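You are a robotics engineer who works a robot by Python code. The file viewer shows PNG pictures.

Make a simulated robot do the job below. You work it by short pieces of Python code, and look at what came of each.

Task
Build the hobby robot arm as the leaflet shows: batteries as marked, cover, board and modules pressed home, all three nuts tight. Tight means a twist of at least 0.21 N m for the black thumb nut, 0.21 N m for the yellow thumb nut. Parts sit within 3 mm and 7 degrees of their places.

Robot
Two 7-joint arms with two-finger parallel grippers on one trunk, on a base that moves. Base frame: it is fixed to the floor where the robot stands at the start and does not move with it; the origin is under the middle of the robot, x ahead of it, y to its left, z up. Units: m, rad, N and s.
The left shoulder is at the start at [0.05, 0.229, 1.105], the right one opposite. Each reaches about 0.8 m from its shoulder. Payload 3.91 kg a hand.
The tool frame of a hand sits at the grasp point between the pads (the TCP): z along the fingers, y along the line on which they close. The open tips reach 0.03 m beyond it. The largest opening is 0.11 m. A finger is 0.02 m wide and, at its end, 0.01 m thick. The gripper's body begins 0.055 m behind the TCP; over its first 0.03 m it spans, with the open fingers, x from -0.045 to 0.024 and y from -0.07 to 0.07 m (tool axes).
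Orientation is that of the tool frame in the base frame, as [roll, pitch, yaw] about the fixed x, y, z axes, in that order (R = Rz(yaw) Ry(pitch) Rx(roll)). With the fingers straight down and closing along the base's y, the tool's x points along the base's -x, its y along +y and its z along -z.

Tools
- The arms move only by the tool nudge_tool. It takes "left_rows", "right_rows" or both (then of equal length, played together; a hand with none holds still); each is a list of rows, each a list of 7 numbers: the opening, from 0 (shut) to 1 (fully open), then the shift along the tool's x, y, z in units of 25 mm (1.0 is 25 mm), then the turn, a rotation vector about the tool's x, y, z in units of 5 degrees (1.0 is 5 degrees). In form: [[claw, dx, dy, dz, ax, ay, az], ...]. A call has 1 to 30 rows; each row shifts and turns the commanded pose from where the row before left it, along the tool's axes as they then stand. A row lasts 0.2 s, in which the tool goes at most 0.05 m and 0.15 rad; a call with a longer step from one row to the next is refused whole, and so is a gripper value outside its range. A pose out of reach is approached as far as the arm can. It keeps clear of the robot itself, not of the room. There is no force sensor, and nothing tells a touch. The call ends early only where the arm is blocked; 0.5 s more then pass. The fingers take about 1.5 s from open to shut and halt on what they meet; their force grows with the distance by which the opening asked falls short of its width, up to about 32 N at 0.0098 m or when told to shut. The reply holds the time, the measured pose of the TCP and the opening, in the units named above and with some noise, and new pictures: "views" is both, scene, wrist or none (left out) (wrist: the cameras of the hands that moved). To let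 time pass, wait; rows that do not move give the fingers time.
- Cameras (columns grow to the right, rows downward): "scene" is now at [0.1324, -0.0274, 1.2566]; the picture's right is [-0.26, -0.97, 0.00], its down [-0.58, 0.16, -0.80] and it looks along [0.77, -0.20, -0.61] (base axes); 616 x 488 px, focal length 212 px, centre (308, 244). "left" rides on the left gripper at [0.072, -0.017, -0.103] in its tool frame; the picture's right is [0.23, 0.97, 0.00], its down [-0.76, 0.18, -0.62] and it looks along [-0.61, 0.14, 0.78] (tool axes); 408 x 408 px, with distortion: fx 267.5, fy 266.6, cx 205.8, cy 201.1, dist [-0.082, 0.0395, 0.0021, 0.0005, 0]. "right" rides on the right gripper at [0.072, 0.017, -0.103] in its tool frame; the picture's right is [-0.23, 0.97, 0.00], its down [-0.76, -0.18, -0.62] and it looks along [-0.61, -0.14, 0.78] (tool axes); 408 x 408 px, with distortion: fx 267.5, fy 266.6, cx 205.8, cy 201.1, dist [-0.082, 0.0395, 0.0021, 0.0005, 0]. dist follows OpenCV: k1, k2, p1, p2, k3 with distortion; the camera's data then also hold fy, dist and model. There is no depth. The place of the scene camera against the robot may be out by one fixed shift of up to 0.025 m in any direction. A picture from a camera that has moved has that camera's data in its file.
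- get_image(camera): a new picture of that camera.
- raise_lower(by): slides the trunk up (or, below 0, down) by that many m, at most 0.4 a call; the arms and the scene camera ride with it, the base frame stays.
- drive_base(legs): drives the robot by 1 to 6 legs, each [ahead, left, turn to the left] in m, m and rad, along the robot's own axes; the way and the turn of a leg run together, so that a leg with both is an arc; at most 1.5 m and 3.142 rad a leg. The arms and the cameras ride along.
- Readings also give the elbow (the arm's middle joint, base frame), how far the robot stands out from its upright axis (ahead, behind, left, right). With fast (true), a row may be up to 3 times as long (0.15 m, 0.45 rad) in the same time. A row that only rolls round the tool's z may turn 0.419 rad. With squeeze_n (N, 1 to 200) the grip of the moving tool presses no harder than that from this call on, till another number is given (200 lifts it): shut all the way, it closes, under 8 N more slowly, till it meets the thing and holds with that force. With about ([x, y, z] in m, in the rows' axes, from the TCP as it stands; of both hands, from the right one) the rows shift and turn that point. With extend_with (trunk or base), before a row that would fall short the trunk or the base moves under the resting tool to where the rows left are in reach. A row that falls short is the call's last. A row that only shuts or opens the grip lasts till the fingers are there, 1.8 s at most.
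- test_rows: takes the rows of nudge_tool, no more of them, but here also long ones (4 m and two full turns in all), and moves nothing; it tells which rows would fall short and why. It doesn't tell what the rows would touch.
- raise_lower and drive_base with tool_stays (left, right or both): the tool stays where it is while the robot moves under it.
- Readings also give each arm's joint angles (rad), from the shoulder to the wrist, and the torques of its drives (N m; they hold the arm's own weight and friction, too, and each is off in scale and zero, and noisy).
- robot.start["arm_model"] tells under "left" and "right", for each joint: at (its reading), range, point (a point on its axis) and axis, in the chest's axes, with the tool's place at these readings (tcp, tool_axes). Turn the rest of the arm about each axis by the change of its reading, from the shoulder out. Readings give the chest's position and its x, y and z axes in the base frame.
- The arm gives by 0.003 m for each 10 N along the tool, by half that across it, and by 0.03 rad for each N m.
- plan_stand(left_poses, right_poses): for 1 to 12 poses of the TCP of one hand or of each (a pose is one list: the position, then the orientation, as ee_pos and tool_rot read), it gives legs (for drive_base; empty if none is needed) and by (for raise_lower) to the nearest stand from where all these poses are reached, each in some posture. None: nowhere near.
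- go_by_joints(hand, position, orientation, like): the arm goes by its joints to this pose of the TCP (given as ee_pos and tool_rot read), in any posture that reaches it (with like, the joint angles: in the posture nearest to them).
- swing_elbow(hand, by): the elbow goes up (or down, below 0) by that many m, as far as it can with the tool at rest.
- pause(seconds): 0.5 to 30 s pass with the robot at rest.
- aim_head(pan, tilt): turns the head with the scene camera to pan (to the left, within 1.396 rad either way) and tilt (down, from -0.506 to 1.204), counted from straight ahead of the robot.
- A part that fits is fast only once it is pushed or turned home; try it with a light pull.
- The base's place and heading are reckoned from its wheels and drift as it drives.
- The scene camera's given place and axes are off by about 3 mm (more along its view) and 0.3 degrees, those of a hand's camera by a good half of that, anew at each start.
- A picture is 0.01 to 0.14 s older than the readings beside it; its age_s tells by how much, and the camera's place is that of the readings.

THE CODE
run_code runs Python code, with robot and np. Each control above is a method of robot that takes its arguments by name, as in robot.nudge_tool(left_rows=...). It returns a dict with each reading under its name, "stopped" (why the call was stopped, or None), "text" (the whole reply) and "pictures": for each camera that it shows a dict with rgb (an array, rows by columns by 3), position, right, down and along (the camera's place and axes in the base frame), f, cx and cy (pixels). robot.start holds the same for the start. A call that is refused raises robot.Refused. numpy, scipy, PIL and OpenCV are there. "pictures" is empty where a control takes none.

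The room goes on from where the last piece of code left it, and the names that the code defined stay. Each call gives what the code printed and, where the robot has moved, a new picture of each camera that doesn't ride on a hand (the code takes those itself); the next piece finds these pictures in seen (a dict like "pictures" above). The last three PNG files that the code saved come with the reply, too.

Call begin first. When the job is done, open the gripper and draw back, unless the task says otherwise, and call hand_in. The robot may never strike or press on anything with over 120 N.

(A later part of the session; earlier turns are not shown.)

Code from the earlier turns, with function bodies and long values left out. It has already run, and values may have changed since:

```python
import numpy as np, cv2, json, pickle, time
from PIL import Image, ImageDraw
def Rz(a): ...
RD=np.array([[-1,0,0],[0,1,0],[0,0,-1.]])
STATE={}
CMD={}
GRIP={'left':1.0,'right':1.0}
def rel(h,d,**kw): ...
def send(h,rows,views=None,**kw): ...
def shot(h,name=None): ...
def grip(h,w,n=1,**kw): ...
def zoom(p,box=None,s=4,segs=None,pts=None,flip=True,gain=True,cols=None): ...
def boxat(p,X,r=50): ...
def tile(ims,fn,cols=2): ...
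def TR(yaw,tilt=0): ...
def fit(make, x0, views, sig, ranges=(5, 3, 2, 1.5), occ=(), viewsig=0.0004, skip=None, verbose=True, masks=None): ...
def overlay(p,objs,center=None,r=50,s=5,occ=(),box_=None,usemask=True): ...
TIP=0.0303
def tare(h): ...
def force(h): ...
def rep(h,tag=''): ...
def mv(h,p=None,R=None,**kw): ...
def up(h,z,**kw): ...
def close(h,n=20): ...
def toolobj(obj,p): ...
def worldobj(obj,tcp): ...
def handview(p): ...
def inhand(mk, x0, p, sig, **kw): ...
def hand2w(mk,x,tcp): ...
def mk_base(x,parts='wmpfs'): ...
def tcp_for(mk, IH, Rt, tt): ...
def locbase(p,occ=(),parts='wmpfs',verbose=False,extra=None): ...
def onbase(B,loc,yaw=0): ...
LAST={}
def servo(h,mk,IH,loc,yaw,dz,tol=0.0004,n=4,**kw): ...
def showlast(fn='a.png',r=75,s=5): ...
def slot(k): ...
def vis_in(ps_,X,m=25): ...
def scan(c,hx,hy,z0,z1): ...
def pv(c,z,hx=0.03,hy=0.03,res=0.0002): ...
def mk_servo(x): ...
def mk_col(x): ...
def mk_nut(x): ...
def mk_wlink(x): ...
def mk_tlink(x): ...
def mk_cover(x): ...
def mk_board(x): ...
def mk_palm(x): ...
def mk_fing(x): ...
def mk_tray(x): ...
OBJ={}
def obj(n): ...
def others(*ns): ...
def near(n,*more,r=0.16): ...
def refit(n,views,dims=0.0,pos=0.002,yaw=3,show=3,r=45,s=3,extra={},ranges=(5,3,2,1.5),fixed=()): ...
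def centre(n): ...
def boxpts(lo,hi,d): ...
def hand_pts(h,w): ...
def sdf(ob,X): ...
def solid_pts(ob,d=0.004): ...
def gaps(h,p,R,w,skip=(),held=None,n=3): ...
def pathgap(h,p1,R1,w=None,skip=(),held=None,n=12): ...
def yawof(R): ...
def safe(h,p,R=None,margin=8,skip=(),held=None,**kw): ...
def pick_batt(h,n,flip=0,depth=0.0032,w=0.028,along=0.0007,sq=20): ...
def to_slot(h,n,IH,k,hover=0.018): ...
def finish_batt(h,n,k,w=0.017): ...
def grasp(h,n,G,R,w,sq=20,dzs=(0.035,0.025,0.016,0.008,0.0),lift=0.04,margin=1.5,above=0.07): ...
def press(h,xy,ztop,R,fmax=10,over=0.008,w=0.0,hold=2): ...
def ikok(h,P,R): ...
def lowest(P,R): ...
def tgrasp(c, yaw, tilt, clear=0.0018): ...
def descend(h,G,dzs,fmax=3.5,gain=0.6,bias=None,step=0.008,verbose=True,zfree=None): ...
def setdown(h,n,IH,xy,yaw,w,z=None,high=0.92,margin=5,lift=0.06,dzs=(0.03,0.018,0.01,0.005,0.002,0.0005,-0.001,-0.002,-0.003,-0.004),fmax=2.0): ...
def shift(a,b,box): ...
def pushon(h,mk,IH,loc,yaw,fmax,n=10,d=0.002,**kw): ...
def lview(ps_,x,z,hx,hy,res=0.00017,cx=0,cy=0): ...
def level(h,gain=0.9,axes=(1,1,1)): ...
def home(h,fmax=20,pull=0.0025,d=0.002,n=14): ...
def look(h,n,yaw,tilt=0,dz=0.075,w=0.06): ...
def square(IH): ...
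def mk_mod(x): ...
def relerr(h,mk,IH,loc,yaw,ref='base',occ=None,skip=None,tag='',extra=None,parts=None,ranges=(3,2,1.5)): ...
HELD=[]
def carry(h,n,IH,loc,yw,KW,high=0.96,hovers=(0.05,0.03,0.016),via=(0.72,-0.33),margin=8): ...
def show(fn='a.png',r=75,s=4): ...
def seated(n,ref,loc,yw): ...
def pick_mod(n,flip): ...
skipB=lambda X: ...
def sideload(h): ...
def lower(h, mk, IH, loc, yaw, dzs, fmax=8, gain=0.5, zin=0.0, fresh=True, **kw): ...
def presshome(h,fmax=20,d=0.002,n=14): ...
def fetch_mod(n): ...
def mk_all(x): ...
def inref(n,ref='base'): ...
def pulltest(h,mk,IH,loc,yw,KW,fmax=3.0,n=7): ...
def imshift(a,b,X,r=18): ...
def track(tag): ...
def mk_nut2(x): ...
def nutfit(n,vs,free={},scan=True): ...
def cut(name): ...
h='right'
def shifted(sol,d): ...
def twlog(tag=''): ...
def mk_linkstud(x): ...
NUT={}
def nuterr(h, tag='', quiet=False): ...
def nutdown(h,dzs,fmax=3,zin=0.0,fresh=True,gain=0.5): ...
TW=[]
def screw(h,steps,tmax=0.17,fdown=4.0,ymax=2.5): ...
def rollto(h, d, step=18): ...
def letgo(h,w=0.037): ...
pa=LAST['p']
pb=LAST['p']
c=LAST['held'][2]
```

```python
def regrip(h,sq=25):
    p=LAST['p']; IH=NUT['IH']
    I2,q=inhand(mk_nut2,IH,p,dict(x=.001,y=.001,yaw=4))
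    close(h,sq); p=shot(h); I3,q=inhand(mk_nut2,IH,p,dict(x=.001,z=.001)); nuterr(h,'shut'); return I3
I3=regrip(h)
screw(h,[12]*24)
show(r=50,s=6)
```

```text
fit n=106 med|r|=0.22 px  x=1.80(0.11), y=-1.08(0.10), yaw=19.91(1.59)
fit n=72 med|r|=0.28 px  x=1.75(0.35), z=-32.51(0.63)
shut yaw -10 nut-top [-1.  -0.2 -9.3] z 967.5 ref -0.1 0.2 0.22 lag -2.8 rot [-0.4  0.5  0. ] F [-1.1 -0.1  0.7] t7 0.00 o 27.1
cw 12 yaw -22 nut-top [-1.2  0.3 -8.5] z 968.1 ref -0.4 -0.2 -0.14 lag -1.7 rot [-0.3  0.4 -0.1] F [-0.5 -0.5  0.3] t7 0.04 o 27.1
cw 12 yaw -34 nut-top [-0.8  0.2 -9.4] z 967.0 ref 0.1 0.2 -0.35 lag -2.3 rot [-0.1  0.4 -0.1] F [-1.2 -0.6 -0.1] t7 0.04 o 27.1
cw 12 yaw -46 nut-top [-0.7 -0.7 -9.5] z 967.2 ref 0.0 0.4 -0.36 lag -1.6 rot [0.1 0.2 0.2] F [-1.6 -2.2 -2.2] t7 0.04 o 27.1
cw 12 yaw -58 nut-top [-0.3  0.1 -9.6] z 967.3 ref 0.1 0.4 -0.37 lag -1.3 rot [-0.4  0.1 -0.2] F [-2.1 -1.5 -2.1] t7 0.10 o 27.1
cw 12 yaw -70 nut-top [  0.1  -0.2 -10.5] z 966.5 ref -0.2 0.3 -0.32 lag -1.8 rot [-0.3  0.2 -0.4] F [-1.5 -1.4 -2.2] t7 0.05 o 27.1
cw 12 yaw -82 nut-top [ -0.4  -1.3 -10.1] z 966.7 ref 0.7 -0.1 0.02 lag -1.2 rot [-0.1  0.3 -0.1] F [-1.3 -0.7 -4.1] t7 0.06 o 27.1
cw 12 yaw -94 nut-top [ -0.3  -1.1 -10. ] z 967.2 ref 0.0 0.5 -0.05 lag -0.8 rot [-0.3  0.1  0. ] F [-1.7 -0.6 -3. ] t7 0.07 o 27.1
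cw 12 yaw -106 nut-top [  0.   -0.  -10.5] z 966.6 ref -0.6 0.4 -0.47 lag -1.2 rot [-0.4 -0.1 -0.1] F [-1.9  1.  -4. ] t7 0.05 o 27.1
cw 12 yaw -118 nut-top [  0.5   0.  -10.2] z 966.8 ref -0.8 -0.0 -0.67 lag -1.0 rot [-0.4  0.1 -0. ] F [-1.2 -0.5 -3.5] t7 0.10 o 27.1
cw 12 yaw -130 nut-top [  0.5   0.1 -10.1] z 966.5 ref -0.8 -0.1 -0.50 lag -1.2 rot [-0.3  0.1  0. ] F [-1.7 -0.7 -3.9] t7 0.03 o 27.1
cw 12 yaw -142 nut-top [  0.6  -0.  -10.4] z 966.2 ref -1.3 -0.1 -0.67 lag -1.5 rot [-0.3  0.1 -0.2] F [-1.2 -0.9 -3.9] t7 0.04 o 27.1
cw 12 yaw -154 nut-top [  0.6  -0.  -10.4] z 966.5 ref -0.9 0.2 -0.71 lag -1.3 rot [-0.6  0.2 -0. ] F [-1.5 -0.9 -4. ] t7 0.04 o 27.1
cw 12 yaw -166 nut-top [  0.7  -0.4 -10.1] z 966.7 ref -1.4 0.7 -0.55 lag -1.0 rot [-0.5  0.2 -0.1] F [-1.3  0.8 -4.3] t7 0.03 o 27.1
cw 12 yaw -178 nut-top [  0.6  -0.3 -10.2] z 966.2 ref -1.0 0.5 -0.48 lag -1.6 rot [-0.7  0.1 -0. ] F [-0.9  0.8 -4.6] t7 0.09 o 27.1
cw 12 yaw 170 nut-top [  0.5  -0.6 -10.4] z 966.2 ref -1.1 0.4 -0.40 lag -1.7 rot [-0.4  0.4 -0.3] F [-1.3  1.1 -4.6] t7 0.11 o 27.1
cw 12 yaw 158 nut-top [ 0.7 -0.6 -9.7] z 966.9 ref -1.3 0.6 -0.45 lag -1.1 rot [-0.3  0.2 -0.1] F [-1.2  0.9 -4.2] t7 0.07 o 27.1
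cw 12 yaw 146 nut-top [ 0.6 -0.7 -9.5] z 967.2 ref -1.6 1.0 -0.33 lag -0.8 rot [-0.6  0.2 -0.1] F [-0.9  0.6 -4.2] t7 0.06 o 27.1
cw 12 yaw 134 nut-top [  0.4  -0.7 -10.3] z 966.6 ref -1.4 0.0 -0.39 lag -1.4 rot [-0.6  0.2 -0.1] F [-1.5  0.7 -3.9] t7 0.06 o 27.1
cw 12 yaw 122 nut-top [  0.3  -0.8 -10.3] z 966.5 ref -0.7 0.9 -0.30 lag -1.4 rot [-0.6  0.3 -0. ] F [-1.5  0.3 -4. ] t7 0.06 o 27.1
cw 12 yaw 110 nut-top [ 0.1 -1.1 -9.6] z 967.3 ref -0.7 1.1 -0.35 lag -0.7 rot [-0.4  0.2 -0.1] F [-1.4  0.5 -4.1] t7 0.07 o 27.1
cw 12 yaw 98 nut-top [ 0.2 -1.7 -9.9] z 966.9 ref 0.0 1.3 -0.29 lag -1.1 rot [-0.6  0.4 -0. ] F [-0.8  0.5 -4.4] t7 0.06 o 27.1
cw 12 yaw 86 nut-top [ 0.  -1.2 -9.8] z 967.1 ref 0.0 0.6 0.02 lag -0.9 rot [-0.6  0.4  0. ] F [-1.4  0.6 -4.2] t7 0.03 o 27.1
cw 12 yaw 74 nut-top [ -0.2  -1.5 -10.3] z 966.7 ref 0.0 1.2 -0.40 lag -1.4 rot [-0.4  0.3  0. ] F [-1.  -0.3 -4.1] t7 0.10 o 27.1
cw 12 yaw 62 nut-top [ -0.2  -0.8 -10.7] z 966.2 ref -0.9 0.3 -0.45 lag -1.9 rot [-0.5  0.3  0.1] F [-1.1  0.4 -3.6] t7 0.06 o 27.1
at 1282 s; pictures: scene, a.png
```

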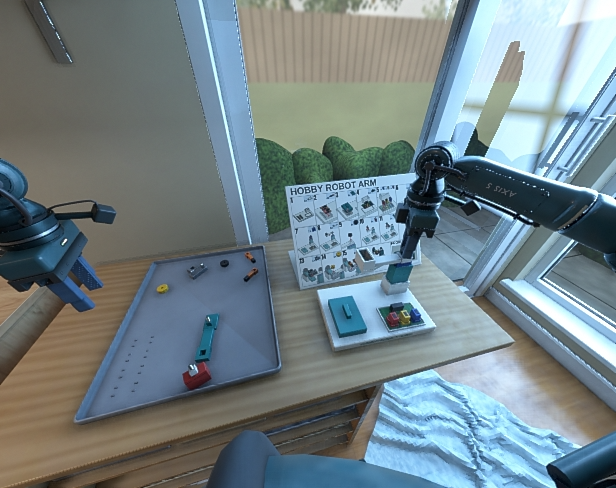

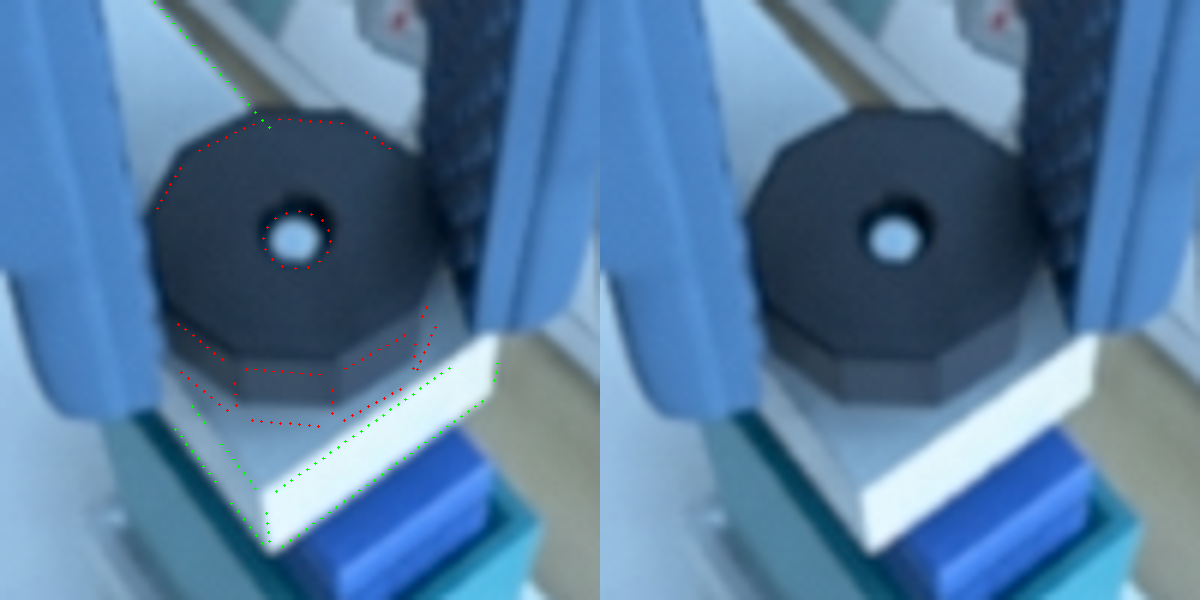

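```python
NUT['IH']=dict(NUT['IH'],x=0.0016,z=-0.0328)
nuterr(h,'before'); pa=LAST['p']; z_=CMD[h][0][2]
ims=[]
c=LAST['held'][2]; bx=boxat(pa,c,50)
ims.append(zoom(pa,bx,5))
for k in range(4):
    rel(h,[0,0,0.0012],quiet=True,hold=1); nuterr(h,'pull'); ims.append(zoom(LAST['p'],bx,5))
    if LAST['F'][2]>3: break
up(h,z_,step=0.002); nuterr(h,'back'); ims.append(zoom(LAST['p'],bx,5))
tile(ims,'a.png',3)
```

```text
before yaw 62 nut-top [  0.5   0.4 -10.6] z 966.2 ref -0.9 0.3 -0.44 lag -1.9 rot [-0.5  0.3  0.1] F [-1.1  0.4 -3.6] t7 0.06 o 27.1
pull yaw 62 nut-top [  0.5   0.4 -10.5] z 966.3 ref -0.9 0.4 -0.46 lag -3.0 rot [-0.4  0.4  0.1] F [-1.1  0.3 -2.3] t7 0.00 o 27.1
pull yaw 62 nut-top [ 0.3  0.2 -9.7] z 967.2 ref 0.2 1.3 -0.27 lag -3.3 rot [-0.6  0.4  0.2] F [-1.1  1.2  3.2] t7 0.03 o 27.1
back yaw 62 nut-top [  0.5   0.4 -10.3] z 966.5 ref -0.2 1.5 -0.29 lag -1.6 rot [-0.5  0.4  0.1] F [-1.3  0.5  0.1] t7 0.02 o 27.1
at 1284 s; pictures: scene, a.png
```

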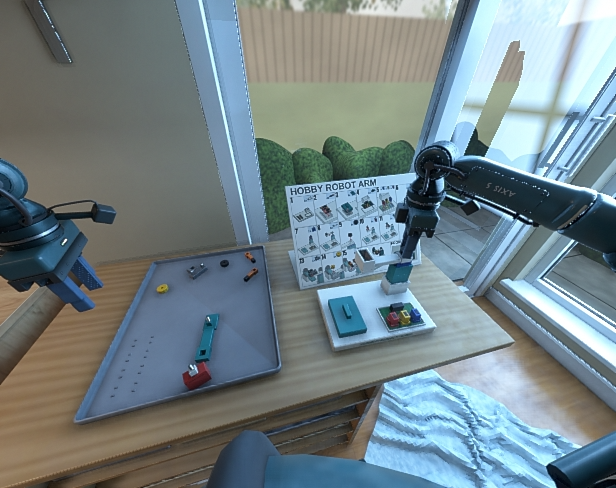

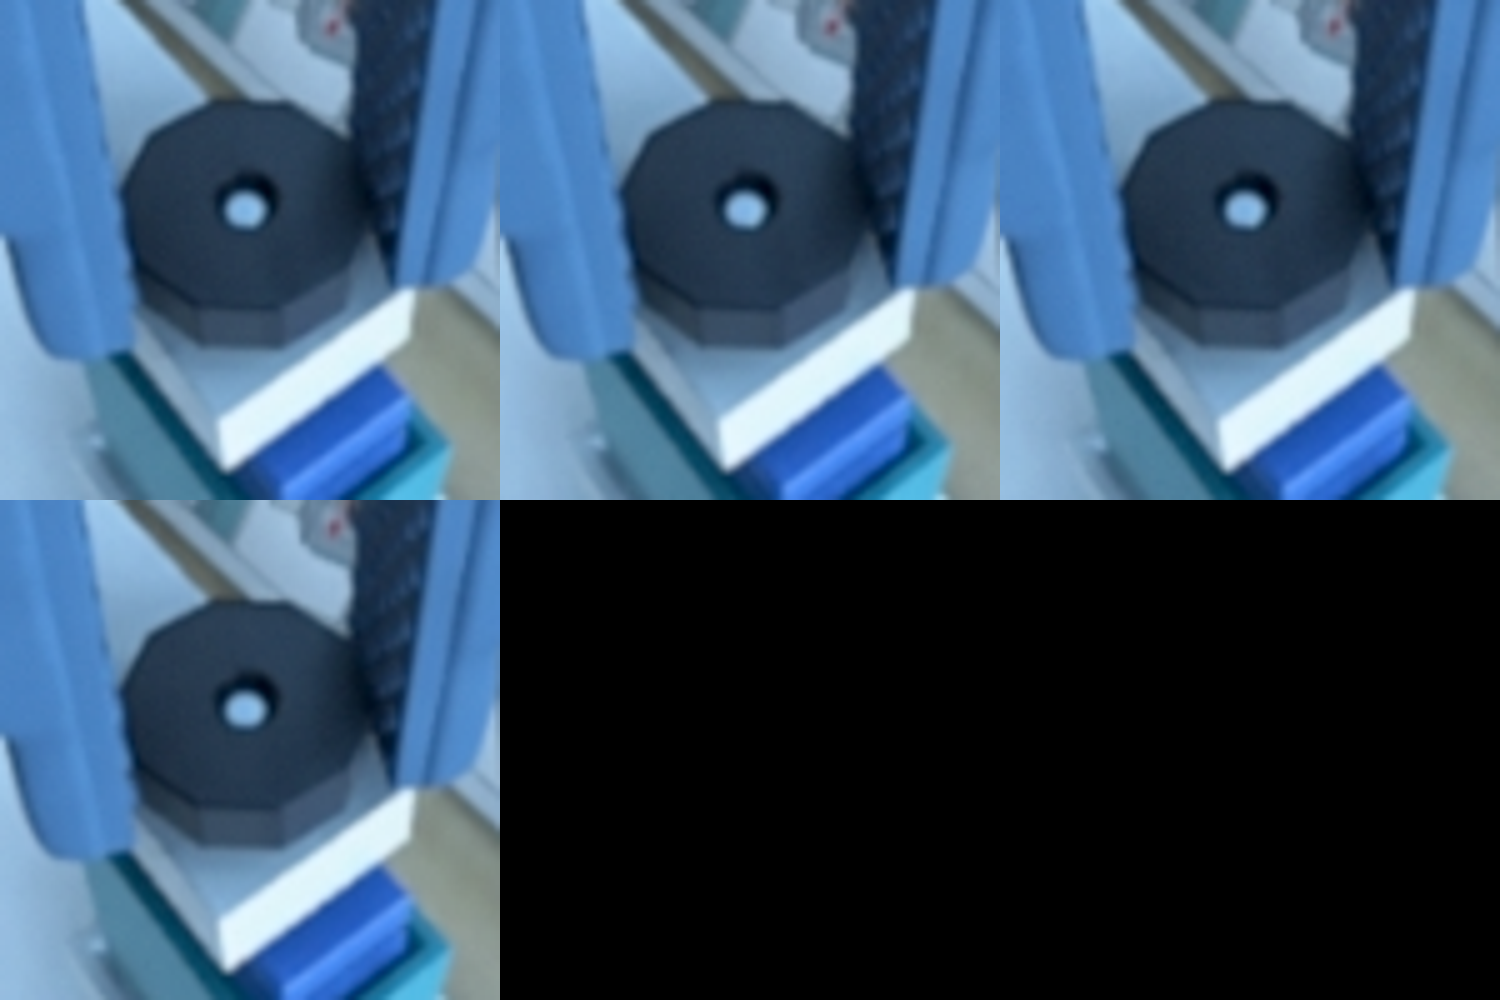

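```python
open('lib24.py','w').write('''
def regrip(h,sq=25,zin=-0.0325):
    # centre the open hand on the nut, then shut
    for k in range(3):
        p=shot(h); I2,q=inhand(mk_nut2,dict(NUT['IH'],x=0,y=0,z=NUT['IH']['z']),p,dict(x=.0015,y=.0015,yaw=4),verbose=False)
        d=np.array([I2['x']-0.0002,I2['y']+0.0002,0]); print('nut in hand',(d*1000).round(1),round(I2['yaw'],1))
        if np.abs(d).max()<0.0005: break
        if k<2: mv(h,CMD[h][0]+0.8*(CMD[h][1]@RD.T)@d,hold=1)
    close(h,sq); p=shot(h); I3,q=inhand(mk_nut2,dict(NUT['IH'],x=I2['x']),p,dict(x=.001),verbose=False); NUT['IH']=I3; nuterr(h,'shut'); return I3
def stroke(h,steps,**kw):
    import io,contextlib
    n0=len(TW); buf=io.StringIO()
    with contextlib.redirect_stdout(buf): r=screw(h,steps,**kw)
    T=np.array(TW[n0:]); print('z',(T[:,1]*1000).round(1)); print('t7',T[:,3].round(2)); print('link yaw',T[:,4].round(1)); print(buf.getvalue().strip().split(chr(10))[-2 if not r else -1]); return r
'''); exec(open('lib24.py').read())
REFIM=[LAST['p']]
letgo(h); rollto(h,288); regrip(h)
r=stroke(h,[12]*24); REFIM.append(LAST['p'])
tile([zoom(p,boxat(p,hand2w(mk_nut2,NUT['IH'],p['tcp'])[2],45),7) for p in REFIM],'a.png')
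```

```text
unloaded yaw 62 nut-top [  0.5   0.4 -10.4] z 966.5 ref -0.2 1.4 -0.26 lag -1.6 rot [-0.4  0.3  0.1] F [-1.2  0.  -0.8] t7 0.04 o 27.1
open yaw 62 nut-top [  0.5   0.6 -12.3] z 964.5 ref 0.5 -0.5 -0.15 lag -3.6 rot [-0.4  0.4 -0.3] F [-1.5 -0.9 -0.1] t7 -0.01 o 37.1
nut in hand [ 1.8 -0.5  0. ] 19.9
nut in hand [-0.   0.1  0. ] 19.6
shut yaw -10 nut-top [  1.3  -0.8 -11.7] z 965.3 ref -0.3 0.2 -0.05 lag -2.8 rot [-0.3  0.5 -0.2] F [-1.6 -0.3  0.9] t7 -0.01 o 26.1
z [964.9 965.6 966.3 965.7 965.5 965.2 965.4 965.7 964.2 964.1 964.1 963.9 965.2 965.3 965.  964.7 964.9 963.9 964.9 965.1 965.  964.2 964.2 964.6]
t7 [0.   0.07 0.03 0.02 0.03 0.05 0.05 0.06 0.05 0.08 0.04 0.07 0.05 0.07 0.04 0.04 0.07 0.08 0.07 0.03 0.03 0.01 0.04 0.08]
link yaw [85.8 85.8 85.8 85.9 86.3 86.5 86.4 86.2 86.3 86.3 86.  85.9 86.1 86.1 86.1 86.3 86.3 86.4 86.3 86.3 86.2 86.4 86.  85.9]
cw 12 yaw 62 nut-top [  0.7   0.8 -12.2] z 964.6 ref -0.2 1.0 -0.46 lag -0.7 rot [-0.5  0.3  0. ] F [-1.1 -0.2 -3. ] t7 0.08 o 25.7
at 1314 s; pictures: scene, a.png
```

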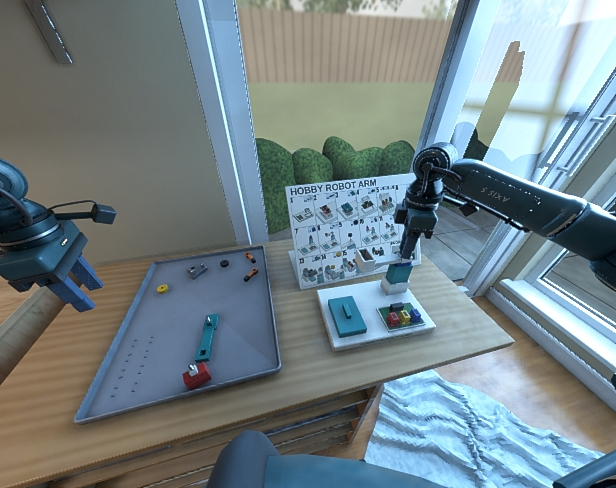

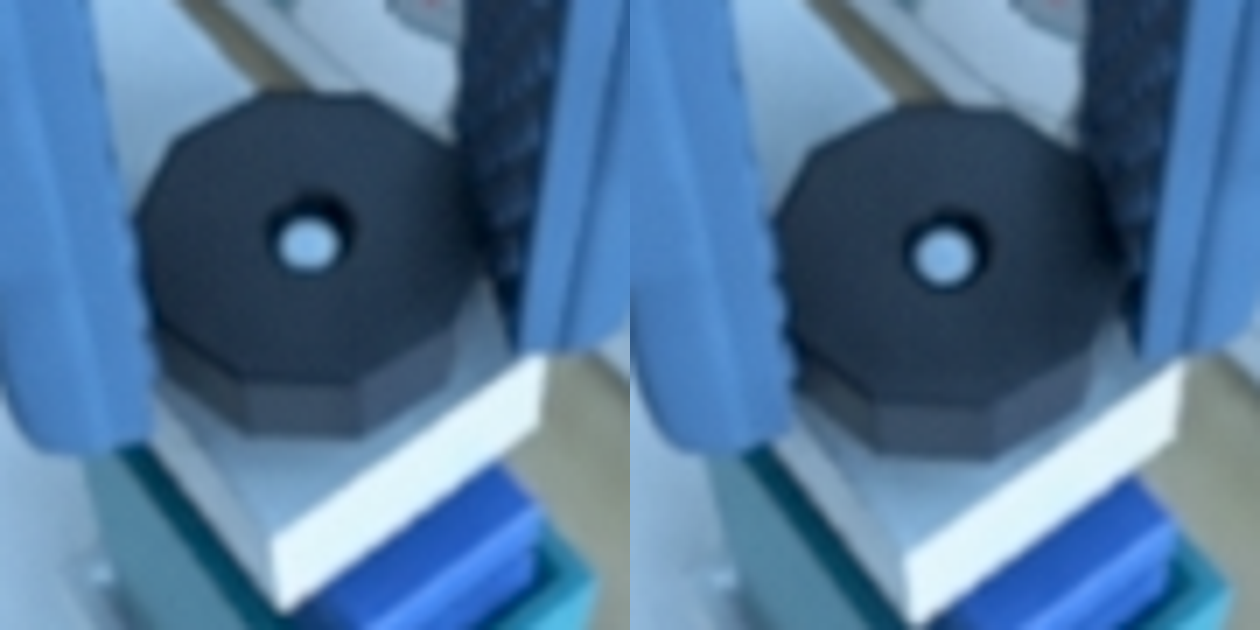

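```python
letgo(h); rollto(h,288); regrip(h,sq=30)
r=stroke(h,[8]*36); REFIM.append(LAST['p'])
tile([zoom(p,boxat(p,hand2w(mk_nut2,NUT['IH'],p['tcp'])[2],45),7) for p in REFIM[-2:]],'a.png')
```

```text
unloaded yaw 62 nut-top [  0.9   1.  -12.8] z 963.9 ref -0.7 0.2 -0.39 lag -2.7 rot [-0.5  0.4  0.1] F [-1.9 -1.2  0.9] t7 -0.02 o 25.7
open yaw 62 nut-top [  1.4   0.8 -12.8] z 964.0 ref -1.2 0.4 -0.07 lag -2.6 rot [-0.5  0.4  0.1] F [-2.2 -1.2  1. ] t7 -0.02 o 36.8
nut in hand [ 1.1 -2.1  0. ] 20.3
nut in hand [-0.  -0.1  0. ] 20.2
shut yaw -10 nut-top [  1.6  -1.3 -13. ] z 964.1 ref -0.4 0.2 0.01 lag -2.5 rot [-0.3  0.3 -0.2] F [-2.  -0.8  0.8] t7 -0.04 o 26.6
z [963.6 963.4 963.6 963.7 962.7 962.9 963.  963.1 962.8 962.6 962.3 963.4 963.3 963.8 963.4 963.2 963.1 963.8 962.7 963.8 963.5 963.9 963.6 963.4 963.4 963.7
 963.6 963.8 963.7 963.3 963.6 962.7 963.2 963.3 963.  963.2]
t7 [ 0.09  0.1   0.08  0.07  0.06  0.07  0.06  0.06  0.04  0.08  0.1   0.07  0.02  0.07  0.03  0.03  0.06  0.02  0.02  0.07  0.05  0.    0.02  0.07 -0.01  0.04
  0.04  0.07  0.1   0.11  0.02  0.07  0.06  0.05  0.08  0.02]
link yaw [85.9 86.  86.  86.2 86.4 86.3 86.4 86.4 86.5 86.5 86.2 86.4 86.  86.4 86.4 86.  86.  86.5 86.3 86.5 86.3 86.2 86.3 86.3 86.3 86.2 86.4 86.2 86.3 86.2 86.2
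 86.  86.2 85.8 85.7 86. ]
cw 8 yaw 62 nut-top [  0.9   1.3 -13.7] z 963.2 ref -0.6 -0.1 -0.36 lag -0.1 rot [-0.1  0.2 -0.3] F [-4.2 -0.  -4.5] t7 0.02 o 26.5
at 1348 s; pictures: scene, a.png
```

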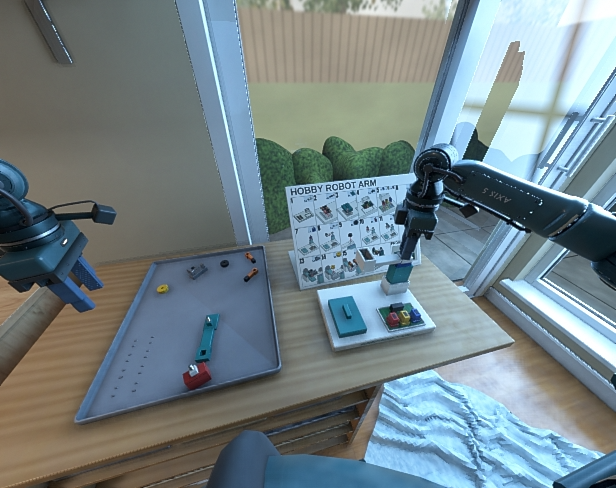

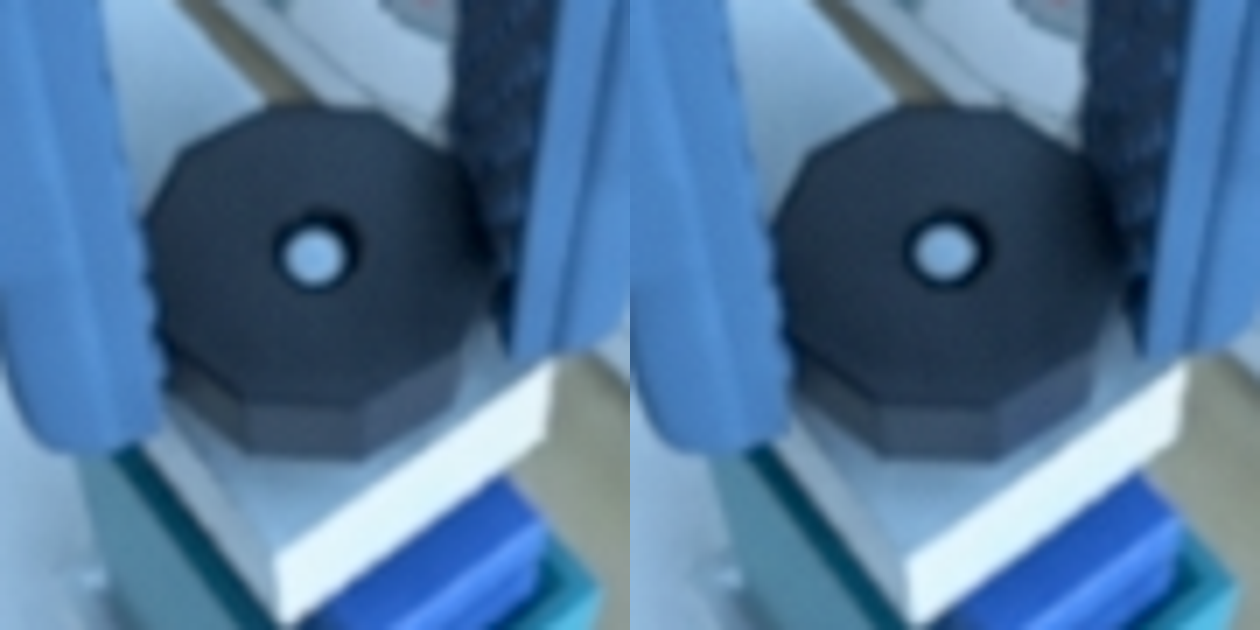

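```python
letgo(h); rollto(h,288); regrip(h,sq=30)
r=stroke(h,[8]*36); REFIM.append(LAST['p'])
tile([zoom(p,boxat(p,hand2w(mk_nut2,NUT['IH'],p['tcp'])[2],45),7) for p in REFIM[-2:]],'a.png')
```

```text
unloaded yaw 62 nut-top [  0.9   1.3 -13.7] z 963.1 ref 0.1 0.4 -0.31 lag -2.2 rot [-0.1  0.4 -0.3] F [-3.2 -1.  -1.4] t7 -0.05 o 26.5
open yaw 62 nut-top [ -0.2   1.1 -14.1] z 962.8 ref -0.3 0.4 -0.40 lag -2.6 rot [-0.1  0.4 -0.3] F [-1.9 -1.   1.8] t7 -0.03 o 37.5
nut in hand [ 1.8 -0.9  0. ] 20.1
nut in hand [ 0.8 -1.1  0. ] 20.8
nut in hand [0.1 0.1 0. ] 20.1
shut yaw -10 nut-top [  2.2  -1.3 -14.7] z 962.6 ref 0.1 0.3 -0.51 lag -2.8 rot [-0.4  0.5 -0.2] F [-2.2 -0.9  1. ] t7 -0.02 o 26.7
z [962.4 962.  962.4 962.6 962.9 962.9 962.6 963.  962.2 962.6 962.7 963.  962.7 963.1 963.  962.3 961.9 962.6 961.5 961.5 962.5 962.2 961.9 962.2 962.  961.8
 961.8 961.7 962.5 962.5 962.2 961.9]
t7 [0.05 0.02 0.05 0.1  0.12 0.   0.04 0.06 0.08 0.02 0.06 0.06 0.06 0.05 0.1  0.05 0.04 0.07 0.01 0.05 0.11 0.07 0.09 0.1  0.05 0.1  0.16 0.14 0.15 0.14 0.17
 0.21]
link yaw [85.3 85.5 85.4 85.6 85.7 85.9 85.9 86.3 86.4 86.5 86.5 86.1 86.2 86.4 86.6 86.4 86.3 86.4 86.5 86.5 86.3 86.1 85.9 85.9 86.6 86.1 85.5 85.8 85.7 85.7 85.8
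 85.7]
cw 8 yaw 94 nut-top [ -0.5   2.1 -14.8] z 961.9 ref 0.1 -0.6 -0.70 lag -0.4 rot [-0.5  0.2  0.3] F [-0.9 -1.  -5.3] t7 0.21 o 26.7
at 1379 s; pictures: scene, a.png
```

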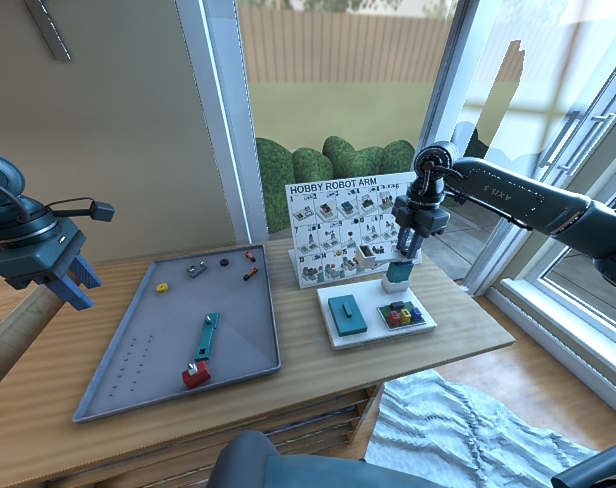

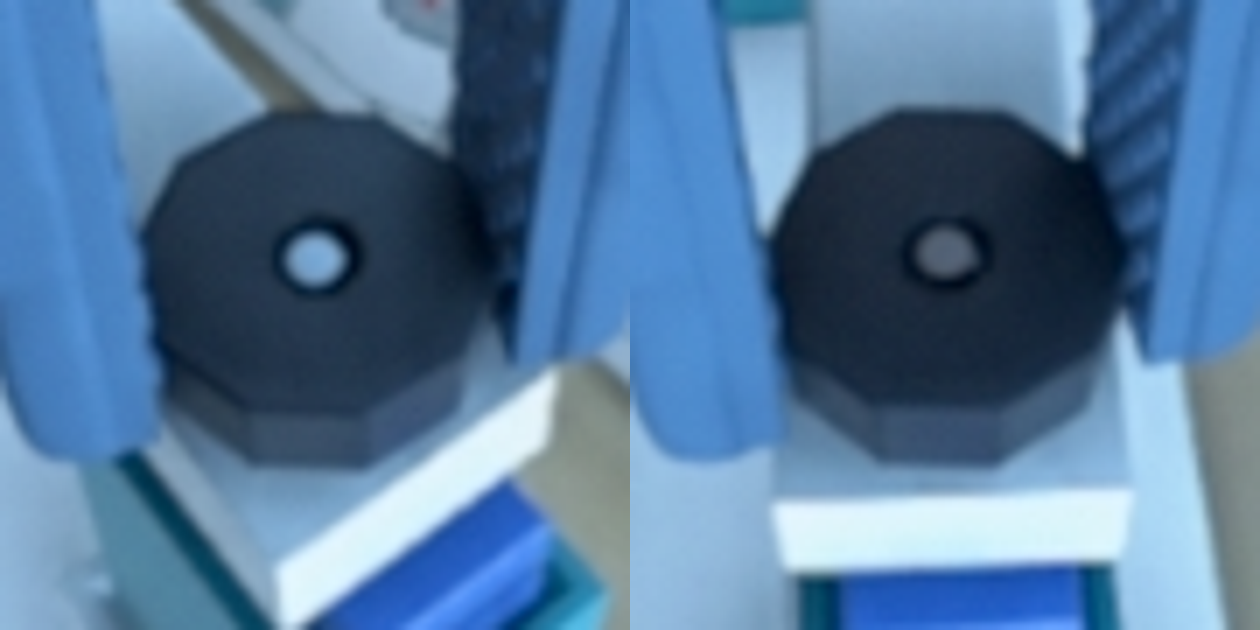

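```python
letgo(h); up(h,CMD[h][0][2]+0.0015); rollto(h,180); regrip(h,sq=32)
t0=[]
r=screw(h,[3,3,4,4,4,5,5,5,5,5,5,5,5,5,5,5],tmax=0.33,fdown=1.5)
show(r=60,s=5)
```

```text
unloaded yaw 94 nut-top [ -0.6   2.  -14.6] z 962.2 ref 0.4 -0.2 -0.88 lag -2.6 rot [-0.4  0.3 -0. ] F [-0.8 -1.8 -2.1] t7 0.19 o 26.7
open yaw 94 nut-top [  0.8   0.2 -15.9] z 960.9 ref 0.4 -0.3 -0.78 lag -3.8 rot [-0.5  0.3 -0. ] F [-2.  -1.4  1.9] t7 -0.01 o 36.7
nut in hand [ 2.4 -0.8  0. ] 20.1
nut in hand [0.5 0.1 0. ] 20.4
nut in hand [0.6 0.1 0. ] 20.5
shut yaw -86 nut-top [ -0.1  -1.6 -13. ] z 963.8 ref 1.0 -0.3 -0.09 lag -2.4 rot [-0.3  0.2  0.1] F [-1.1 -0.7  1.3] t7 -0.03 o 26.9
cw 3 yaw -89 nut-top [ -0.6  -1.7 -13.4] z 963.4 ref 0.3 0.1 -0.44 lag -2.5 rot [-0.4  0.   0.3] F [-2.  -0.8  1.1] t7 0.20 o 26.9
cw 3 yaw -92 nut-top [ -0.9  -2.1 -14.2] z 962.6 ref 1.2 -0.0 -0.90 lag -2.8 rot [-0.2  0.2  0.1] F [-1.8 -1.5  0.2] t7 0.12 o 26.9
cw 4 yaw -96 nut-top [ -1.2  -1.7 -13.6] z 963.2 ref 1.0 0.1 -0.60 lag -2.0 rot [-0.2  0.1  0.3] F [-1.1 -0.9 -1.6] t7 0.17 o 26.9
cw 4 yaw -100 nut-top [ -1.1  -1.9 -14.3] z 962.5 ref 0.9 -0.0 -0.34 lag -2.7 rot [-0.2  0.   0.2] F [-1.2 -0.7 -1.7] t7 0.25 o 26.9
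cw 4 yaw -104 nut-top [ -0.8  -1.5 -13.8] z 963.0 ref 0.4 -0.3 -0.24 lag -2.2 rot [-0.2  0.2  0.4] F [-1.5 -0.8  0.4] t7 0.25 o 26.9
cw 5 yaw -109 nut-top [ -0.6  -1.6 -14.1] z 962.8 ref 0.1 -0.6 0.42 lag -2.1 rot [-0.1  0.   0.4] F [-1.  -1.1 -1.4] t7 0.22 o 26.9
cw 5 yaw -114 nut-top [ -0.8  -1.6 -14.1] z 962.8 ref -0.4 -0.1 0.08 lag -2.1 rot [-0.4  0.1  0.1] F [-1.5 -0.9 -1.9] t7 0.26 o 26.9
cw 5 yaw -119 nut-top [ -1.3  -1.5 -14.2] z 962.6 ref 0.0 -0.1 0.17 lag -2.4 rot [-0.3  0.1  0.1] F [-1.3 -1.1 -1.8] t7 0.27 o 26.9
cw 5 yaw -124 nut-top [ -1.4  -1.4 -14.2] z 962.7 ref 0.0 -0.1 0.02 lag -2.4 rot [-0.3  0.3  0.2] F [-1.3 -1.3 -1.8] t7 0.26 o 26.9
cw 5 yaw -129 nut-top [ -1.4  -1.2 -14.2] z 962.5 ref 0.4 -0.2 0.06 lag -2.5 rot [-0.4  0.4  0.4] F [ 1.1 -1.4 -2.5] t7 0.30 o 26.9
cw 5 yaw -134 nut-top [ -1.6  -1.  -14. ] z 962.8 ref 0.3 -0.2 -0.25 lag -2.5 rot [-0.3  0.6  0.6] F [ 0.6 -1.3 -2.2] t7 0.32 o 26.9
cw 5 yaw -139 nut-top [ -1.5  -1.  -14. ] z 962.7 ref 0.2 -0.2 -0.14 lag -2.6 rot [-0.4  0.3  0.5] F [ 1.8 -1.6 -2.6] t7 0.32 o 26.9
cw 5 yaw -144 nut-top [ -1.5  -1.2 -14.3] z 962.5 ref 1.1 -0.1 0.44 lag -3.0 rot [-0.4  0.6  0.5] F [ 1.  -1.3 -2.3] t7 0.33 o 26.9
cw 5 yaw -149 nut-top [ -1.5  -0.8 -13.8] z 962.8 ref 0.7 0.1 0.02 lag -2.8 rot [-0.4  0.5  0.5] F [ 2.1 -1.8 -0.2] t7 0.29 o 26.9
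cw 5 yaw -154 nut-top [ -1.8  -0.8 -14.2] z 962.3 ref 1.0 -0.5 -0.20 lag -3.2 rot [-0.3  0.8  0.4] F [ 1.3 -1.8  0.1] t7 0.33 o 26.9
cw 5 yaw -159 nut-top [ -1.7  -0.5 -14. ] z 962.5 ref 0.6 -0.2 -0.25 lag -2.7 rot [-0.3  0.7  0.5] F [ 2.1 -1.8 -1. ] t7 0.36 o 26.9
stop
at 1394 s; pictures: scene, a.png
```

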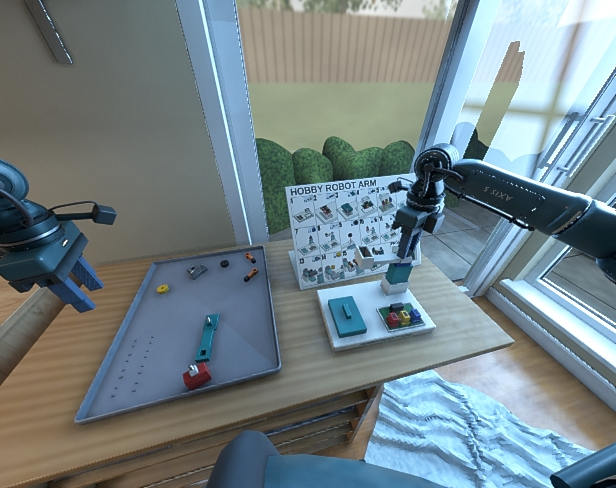

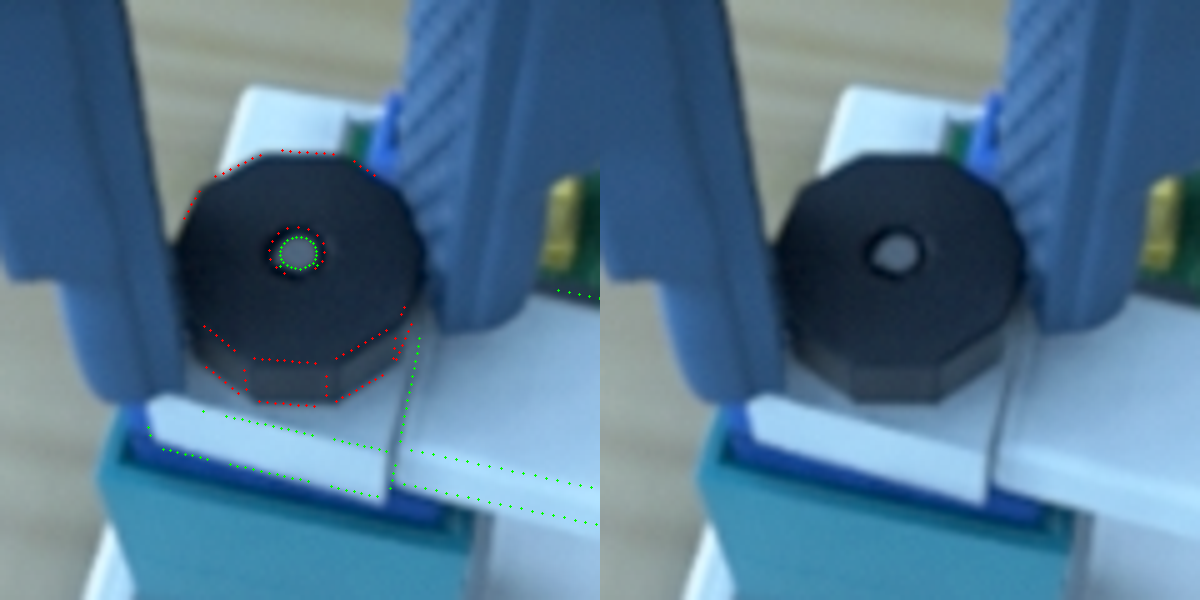

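```python
grip(h,0.040,2); nuterr(h,'open'); up(h,CMD[h][0][2]+0.035,step=0.01)
c=np.array([0.7338,-0.5497,0.9293]); OBJ['nut1']=(mk_nut2,dict(OBJ['nut1'][1],x=c[0],y=c[1],z=0.9305,yaw=-159+18,pit=0,rol=0)); HELD[:]=[]
grip(h,0.07)
pk=obj('wlink')[2]+obj('wlink')[1]@[0.105,0,0]
vs=[]
for yw,d in [(-183.67,[0,0,0.125]),(-93.67,[0,-0.02,0.125]),(-3.67,[0,0,0.125])]:
    safe(h,pk+d,TR(yw)); vs.append(shot(h))
ims=refit('wlink',vs,r=110,s=3,show=3,extra=dict(z=.001,pit=1.5,rol=1,ph=.001,pf=.001,t=.0005,px=.0005,py=.0005,d=.001))
tile(ims,'a.png',3)
```

```text
open yaw -159 nut-top [  0.1  -1.3 -14.8] z 961.8 ref -0.8 0.1 -1.61 lag -3.3 rot [-0.3  0.2 -0.2] F [-2.  -1.1  1. ] t7 0.00 o 39.9
wlink 3 fit n=1069 med|r|=0.18 px  x=734.03(0.25), y=-550.30(0.36), yaw=83.56(0.08), z=915.63(0.54), pit=0.33(0.21), rol=-0.69(0.41), ph=34.58(0.52), pf=7.85(0.67), t=4.64(0.09), px=29.15(0.14), py=49.22(0.28), d=105.04(0.27)
at 1405 s; pictures: scene, a.png
```

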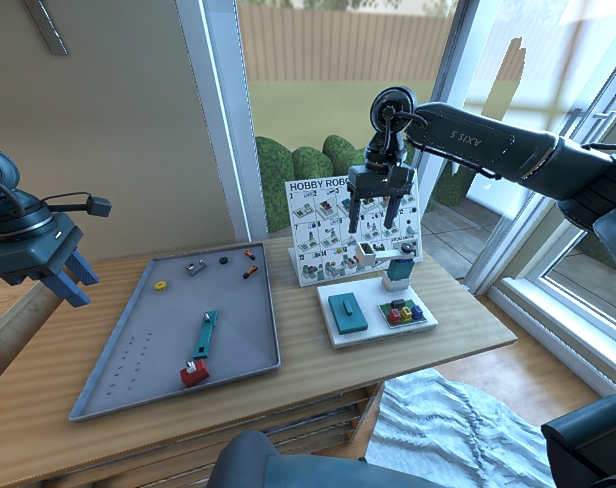

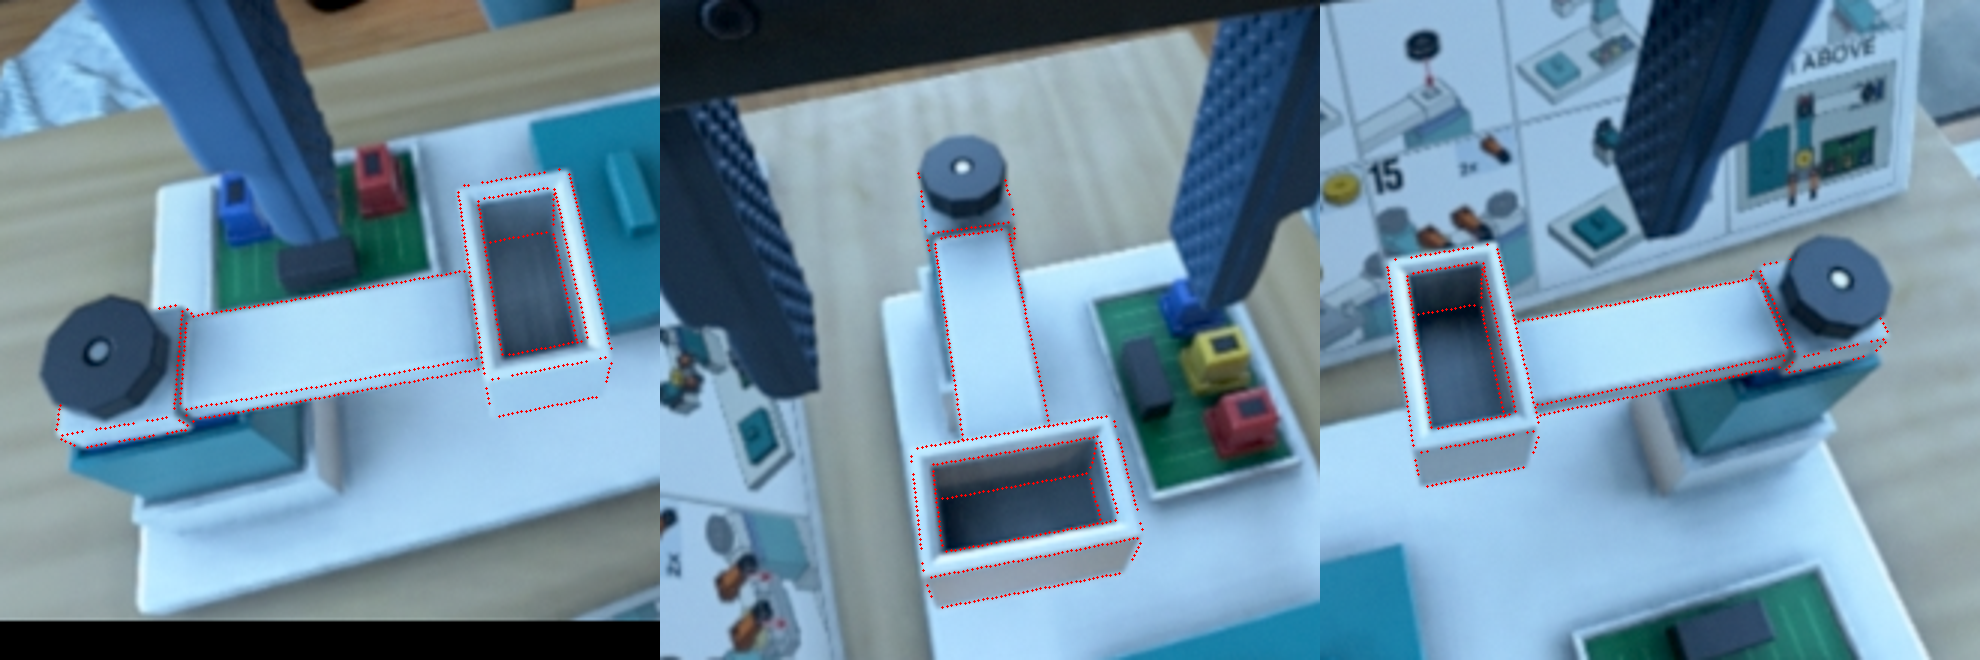

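```python
import copy
keep={k:copy.deepcopy(OBJ[k][1]) for k in ('base','col','bservo','cover','board')}
hub=obj('wlink')[2]
for yw,d in [(-273.67,[0,0.01,0.085]),(-183.67,[0,0,0.085]),(-3.67,[0,0,0.085])]:
    up(h,1.05); safe(h,hub+d+[0,0,0.03],TR(yw)); mv(h,hub+d); vs.append(shot(h))
out=[]
for n_,ex in (('base',{}),('board',{}),('col',dict(pit=1,rol=1)),('bservo',dict(pit=1,rol=1)),('wlink',dict(z=.001,pit=1,rol=1))):
    ims=refit(n_,vs,r=70,s=3,show=6,extra=ex)
    if n_ in('col','bservo'): out+=ims[3:6]
for k in ('base','cover','board'): OBJ[k]=(OBJ[k][0],keep[k])
tile(out,'a.png',3)
```

```text
base 6 fit n=2960 med|r|=0.47 px  x=695.02(0.17), y=-463.55(0.17), yaw=-3.64(0.04)
board 6 fit n=921 med|r|=0.31 px  x=648.37(0.19), y=-515.27(0.20), yaw=-3.50(0.15)
col 6 fit n=353 med|r|=0.20 px  x=733.55(0.52), y=-550.28(0.64), yaw=86.33(0.25), pit=-0.18(0.39), rol=0.04(0.30)
bservo 6 fit n=199 med|r|=0.25 px  x=733.72(0.69), y=-551.23(0.47), yaw=86.51(1.03), pit=0.73(0.42), rol=-0.02(0.58)
wlink 6 fit n=2130 med|r|=0.26 px  x=733.84(0.18), y=-550.27(0.17), yaw=83.44(0.05), z=915.55(0.23), pit=0.34(0.09), rol=0.02(0.16)
at 1430 s; pictures: scene, a.png
```

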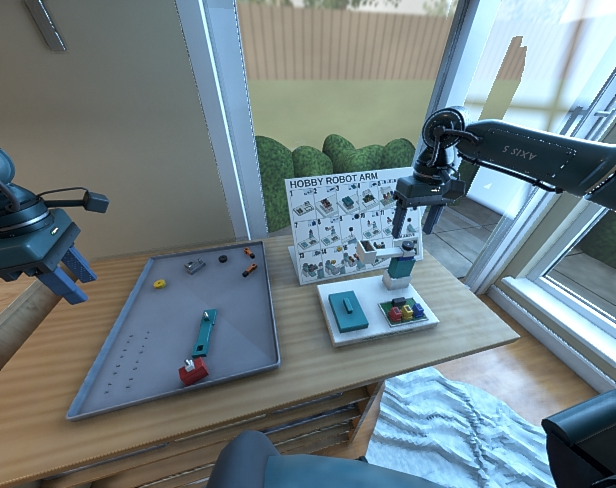

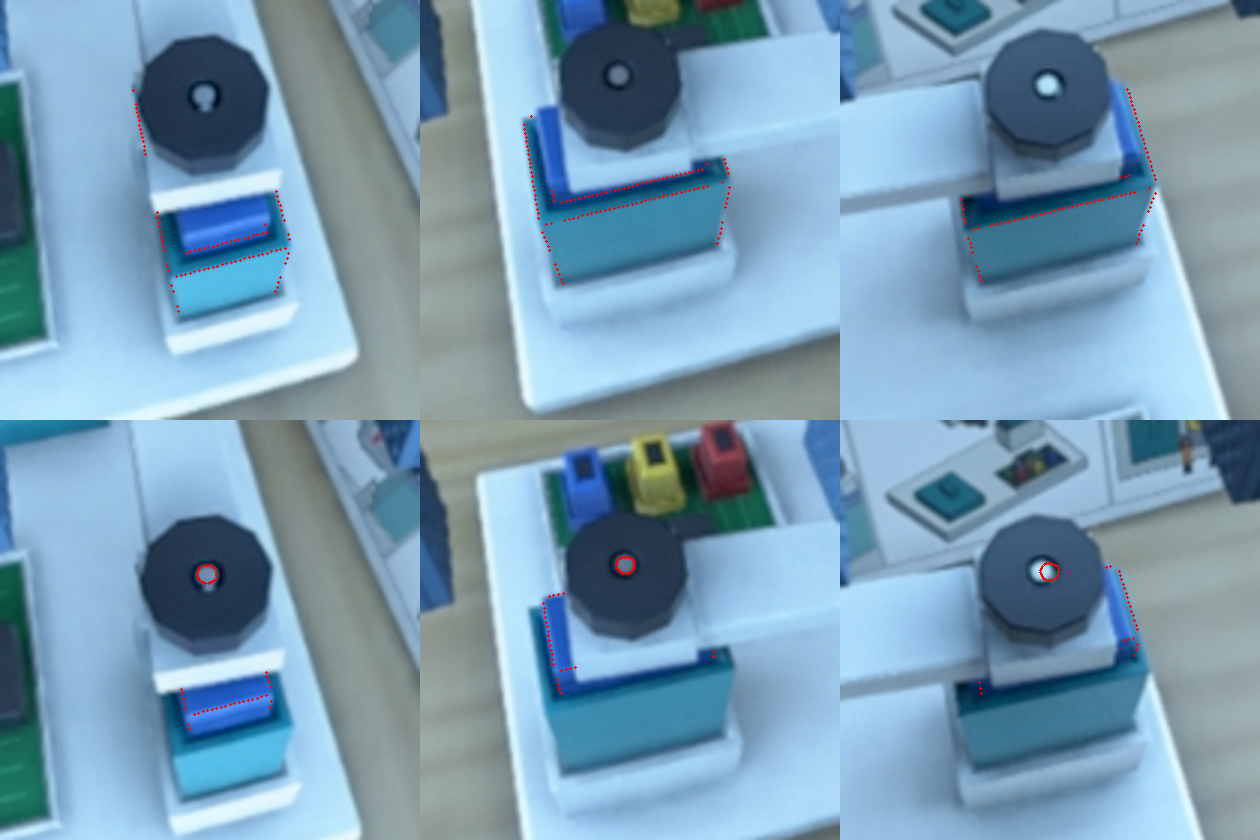

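```python
for k in ('col','bservo'): OBJ[k]=(OBJ[k][0],dict(keep[k],x=0.7337,y=-0.5503))
OBJ['wlink'][1].update(rol=0)
sol,Rl,tl=obj('wlink'); pk=tl+Rl@[0.105,0,0]; R=TR(85-180)
G=pk+[0,0,0.012+TIP]; print(gaps(h,G,R,0.058,n=4))
grip(h,0.058); up(h,1.05); safe(h,G+[0,0,0.07],R)
pp=descend(h,G,(0.05,0.035,0.022,0.01,0.0))
def linkyaw(p,n='wlink',sy=1.0,more={}):
    mk,x=OBJ[n]; B,vv=fit(mk,x,[p],dict(yaw=sy,**more),viewsig=0.0005,occ=near(n),ranges=(4,3,2,1.5),verbose=False); LAST['lk']=(mk(B),vv[0]); return B
p=pp[-1]; print(linkyaw(p)['yaw'])
tile([overlay(LAST['lk'][1],[LAST['lk'][0]],center=pk,r=130,s=3),Image.fromarray(p['rgb'])],'a.png')
```

```text
[('wlink', 4.1), ('col', 76.5), ('bservo', 78.0), ('nut1', 82.5)]
dz=50.0 off [ 2.4  1.9 -1.1] lag 0.0 F [0. 0. 0.]
dz=35.0 off [-0.3  0.4 -1. ] lag -0.6 F [0.5 0.4 0.3]
dz=22.0 off [ 0.4 -0.1 -0.2] lag -0.0 F [ 0.3 -0.4  0.1]
dz=10.0 off [ 0.  -0.4  1. ] lag 1.1 F [ 0.4 -0.1 -0.4]
dz=0.0 off [-1.1 -0.6 -0.3] lag 0.3 F [-0.2 -0.3  0.7]
83.86629603545666
at 1440 s; pictures: scene, a.png
```

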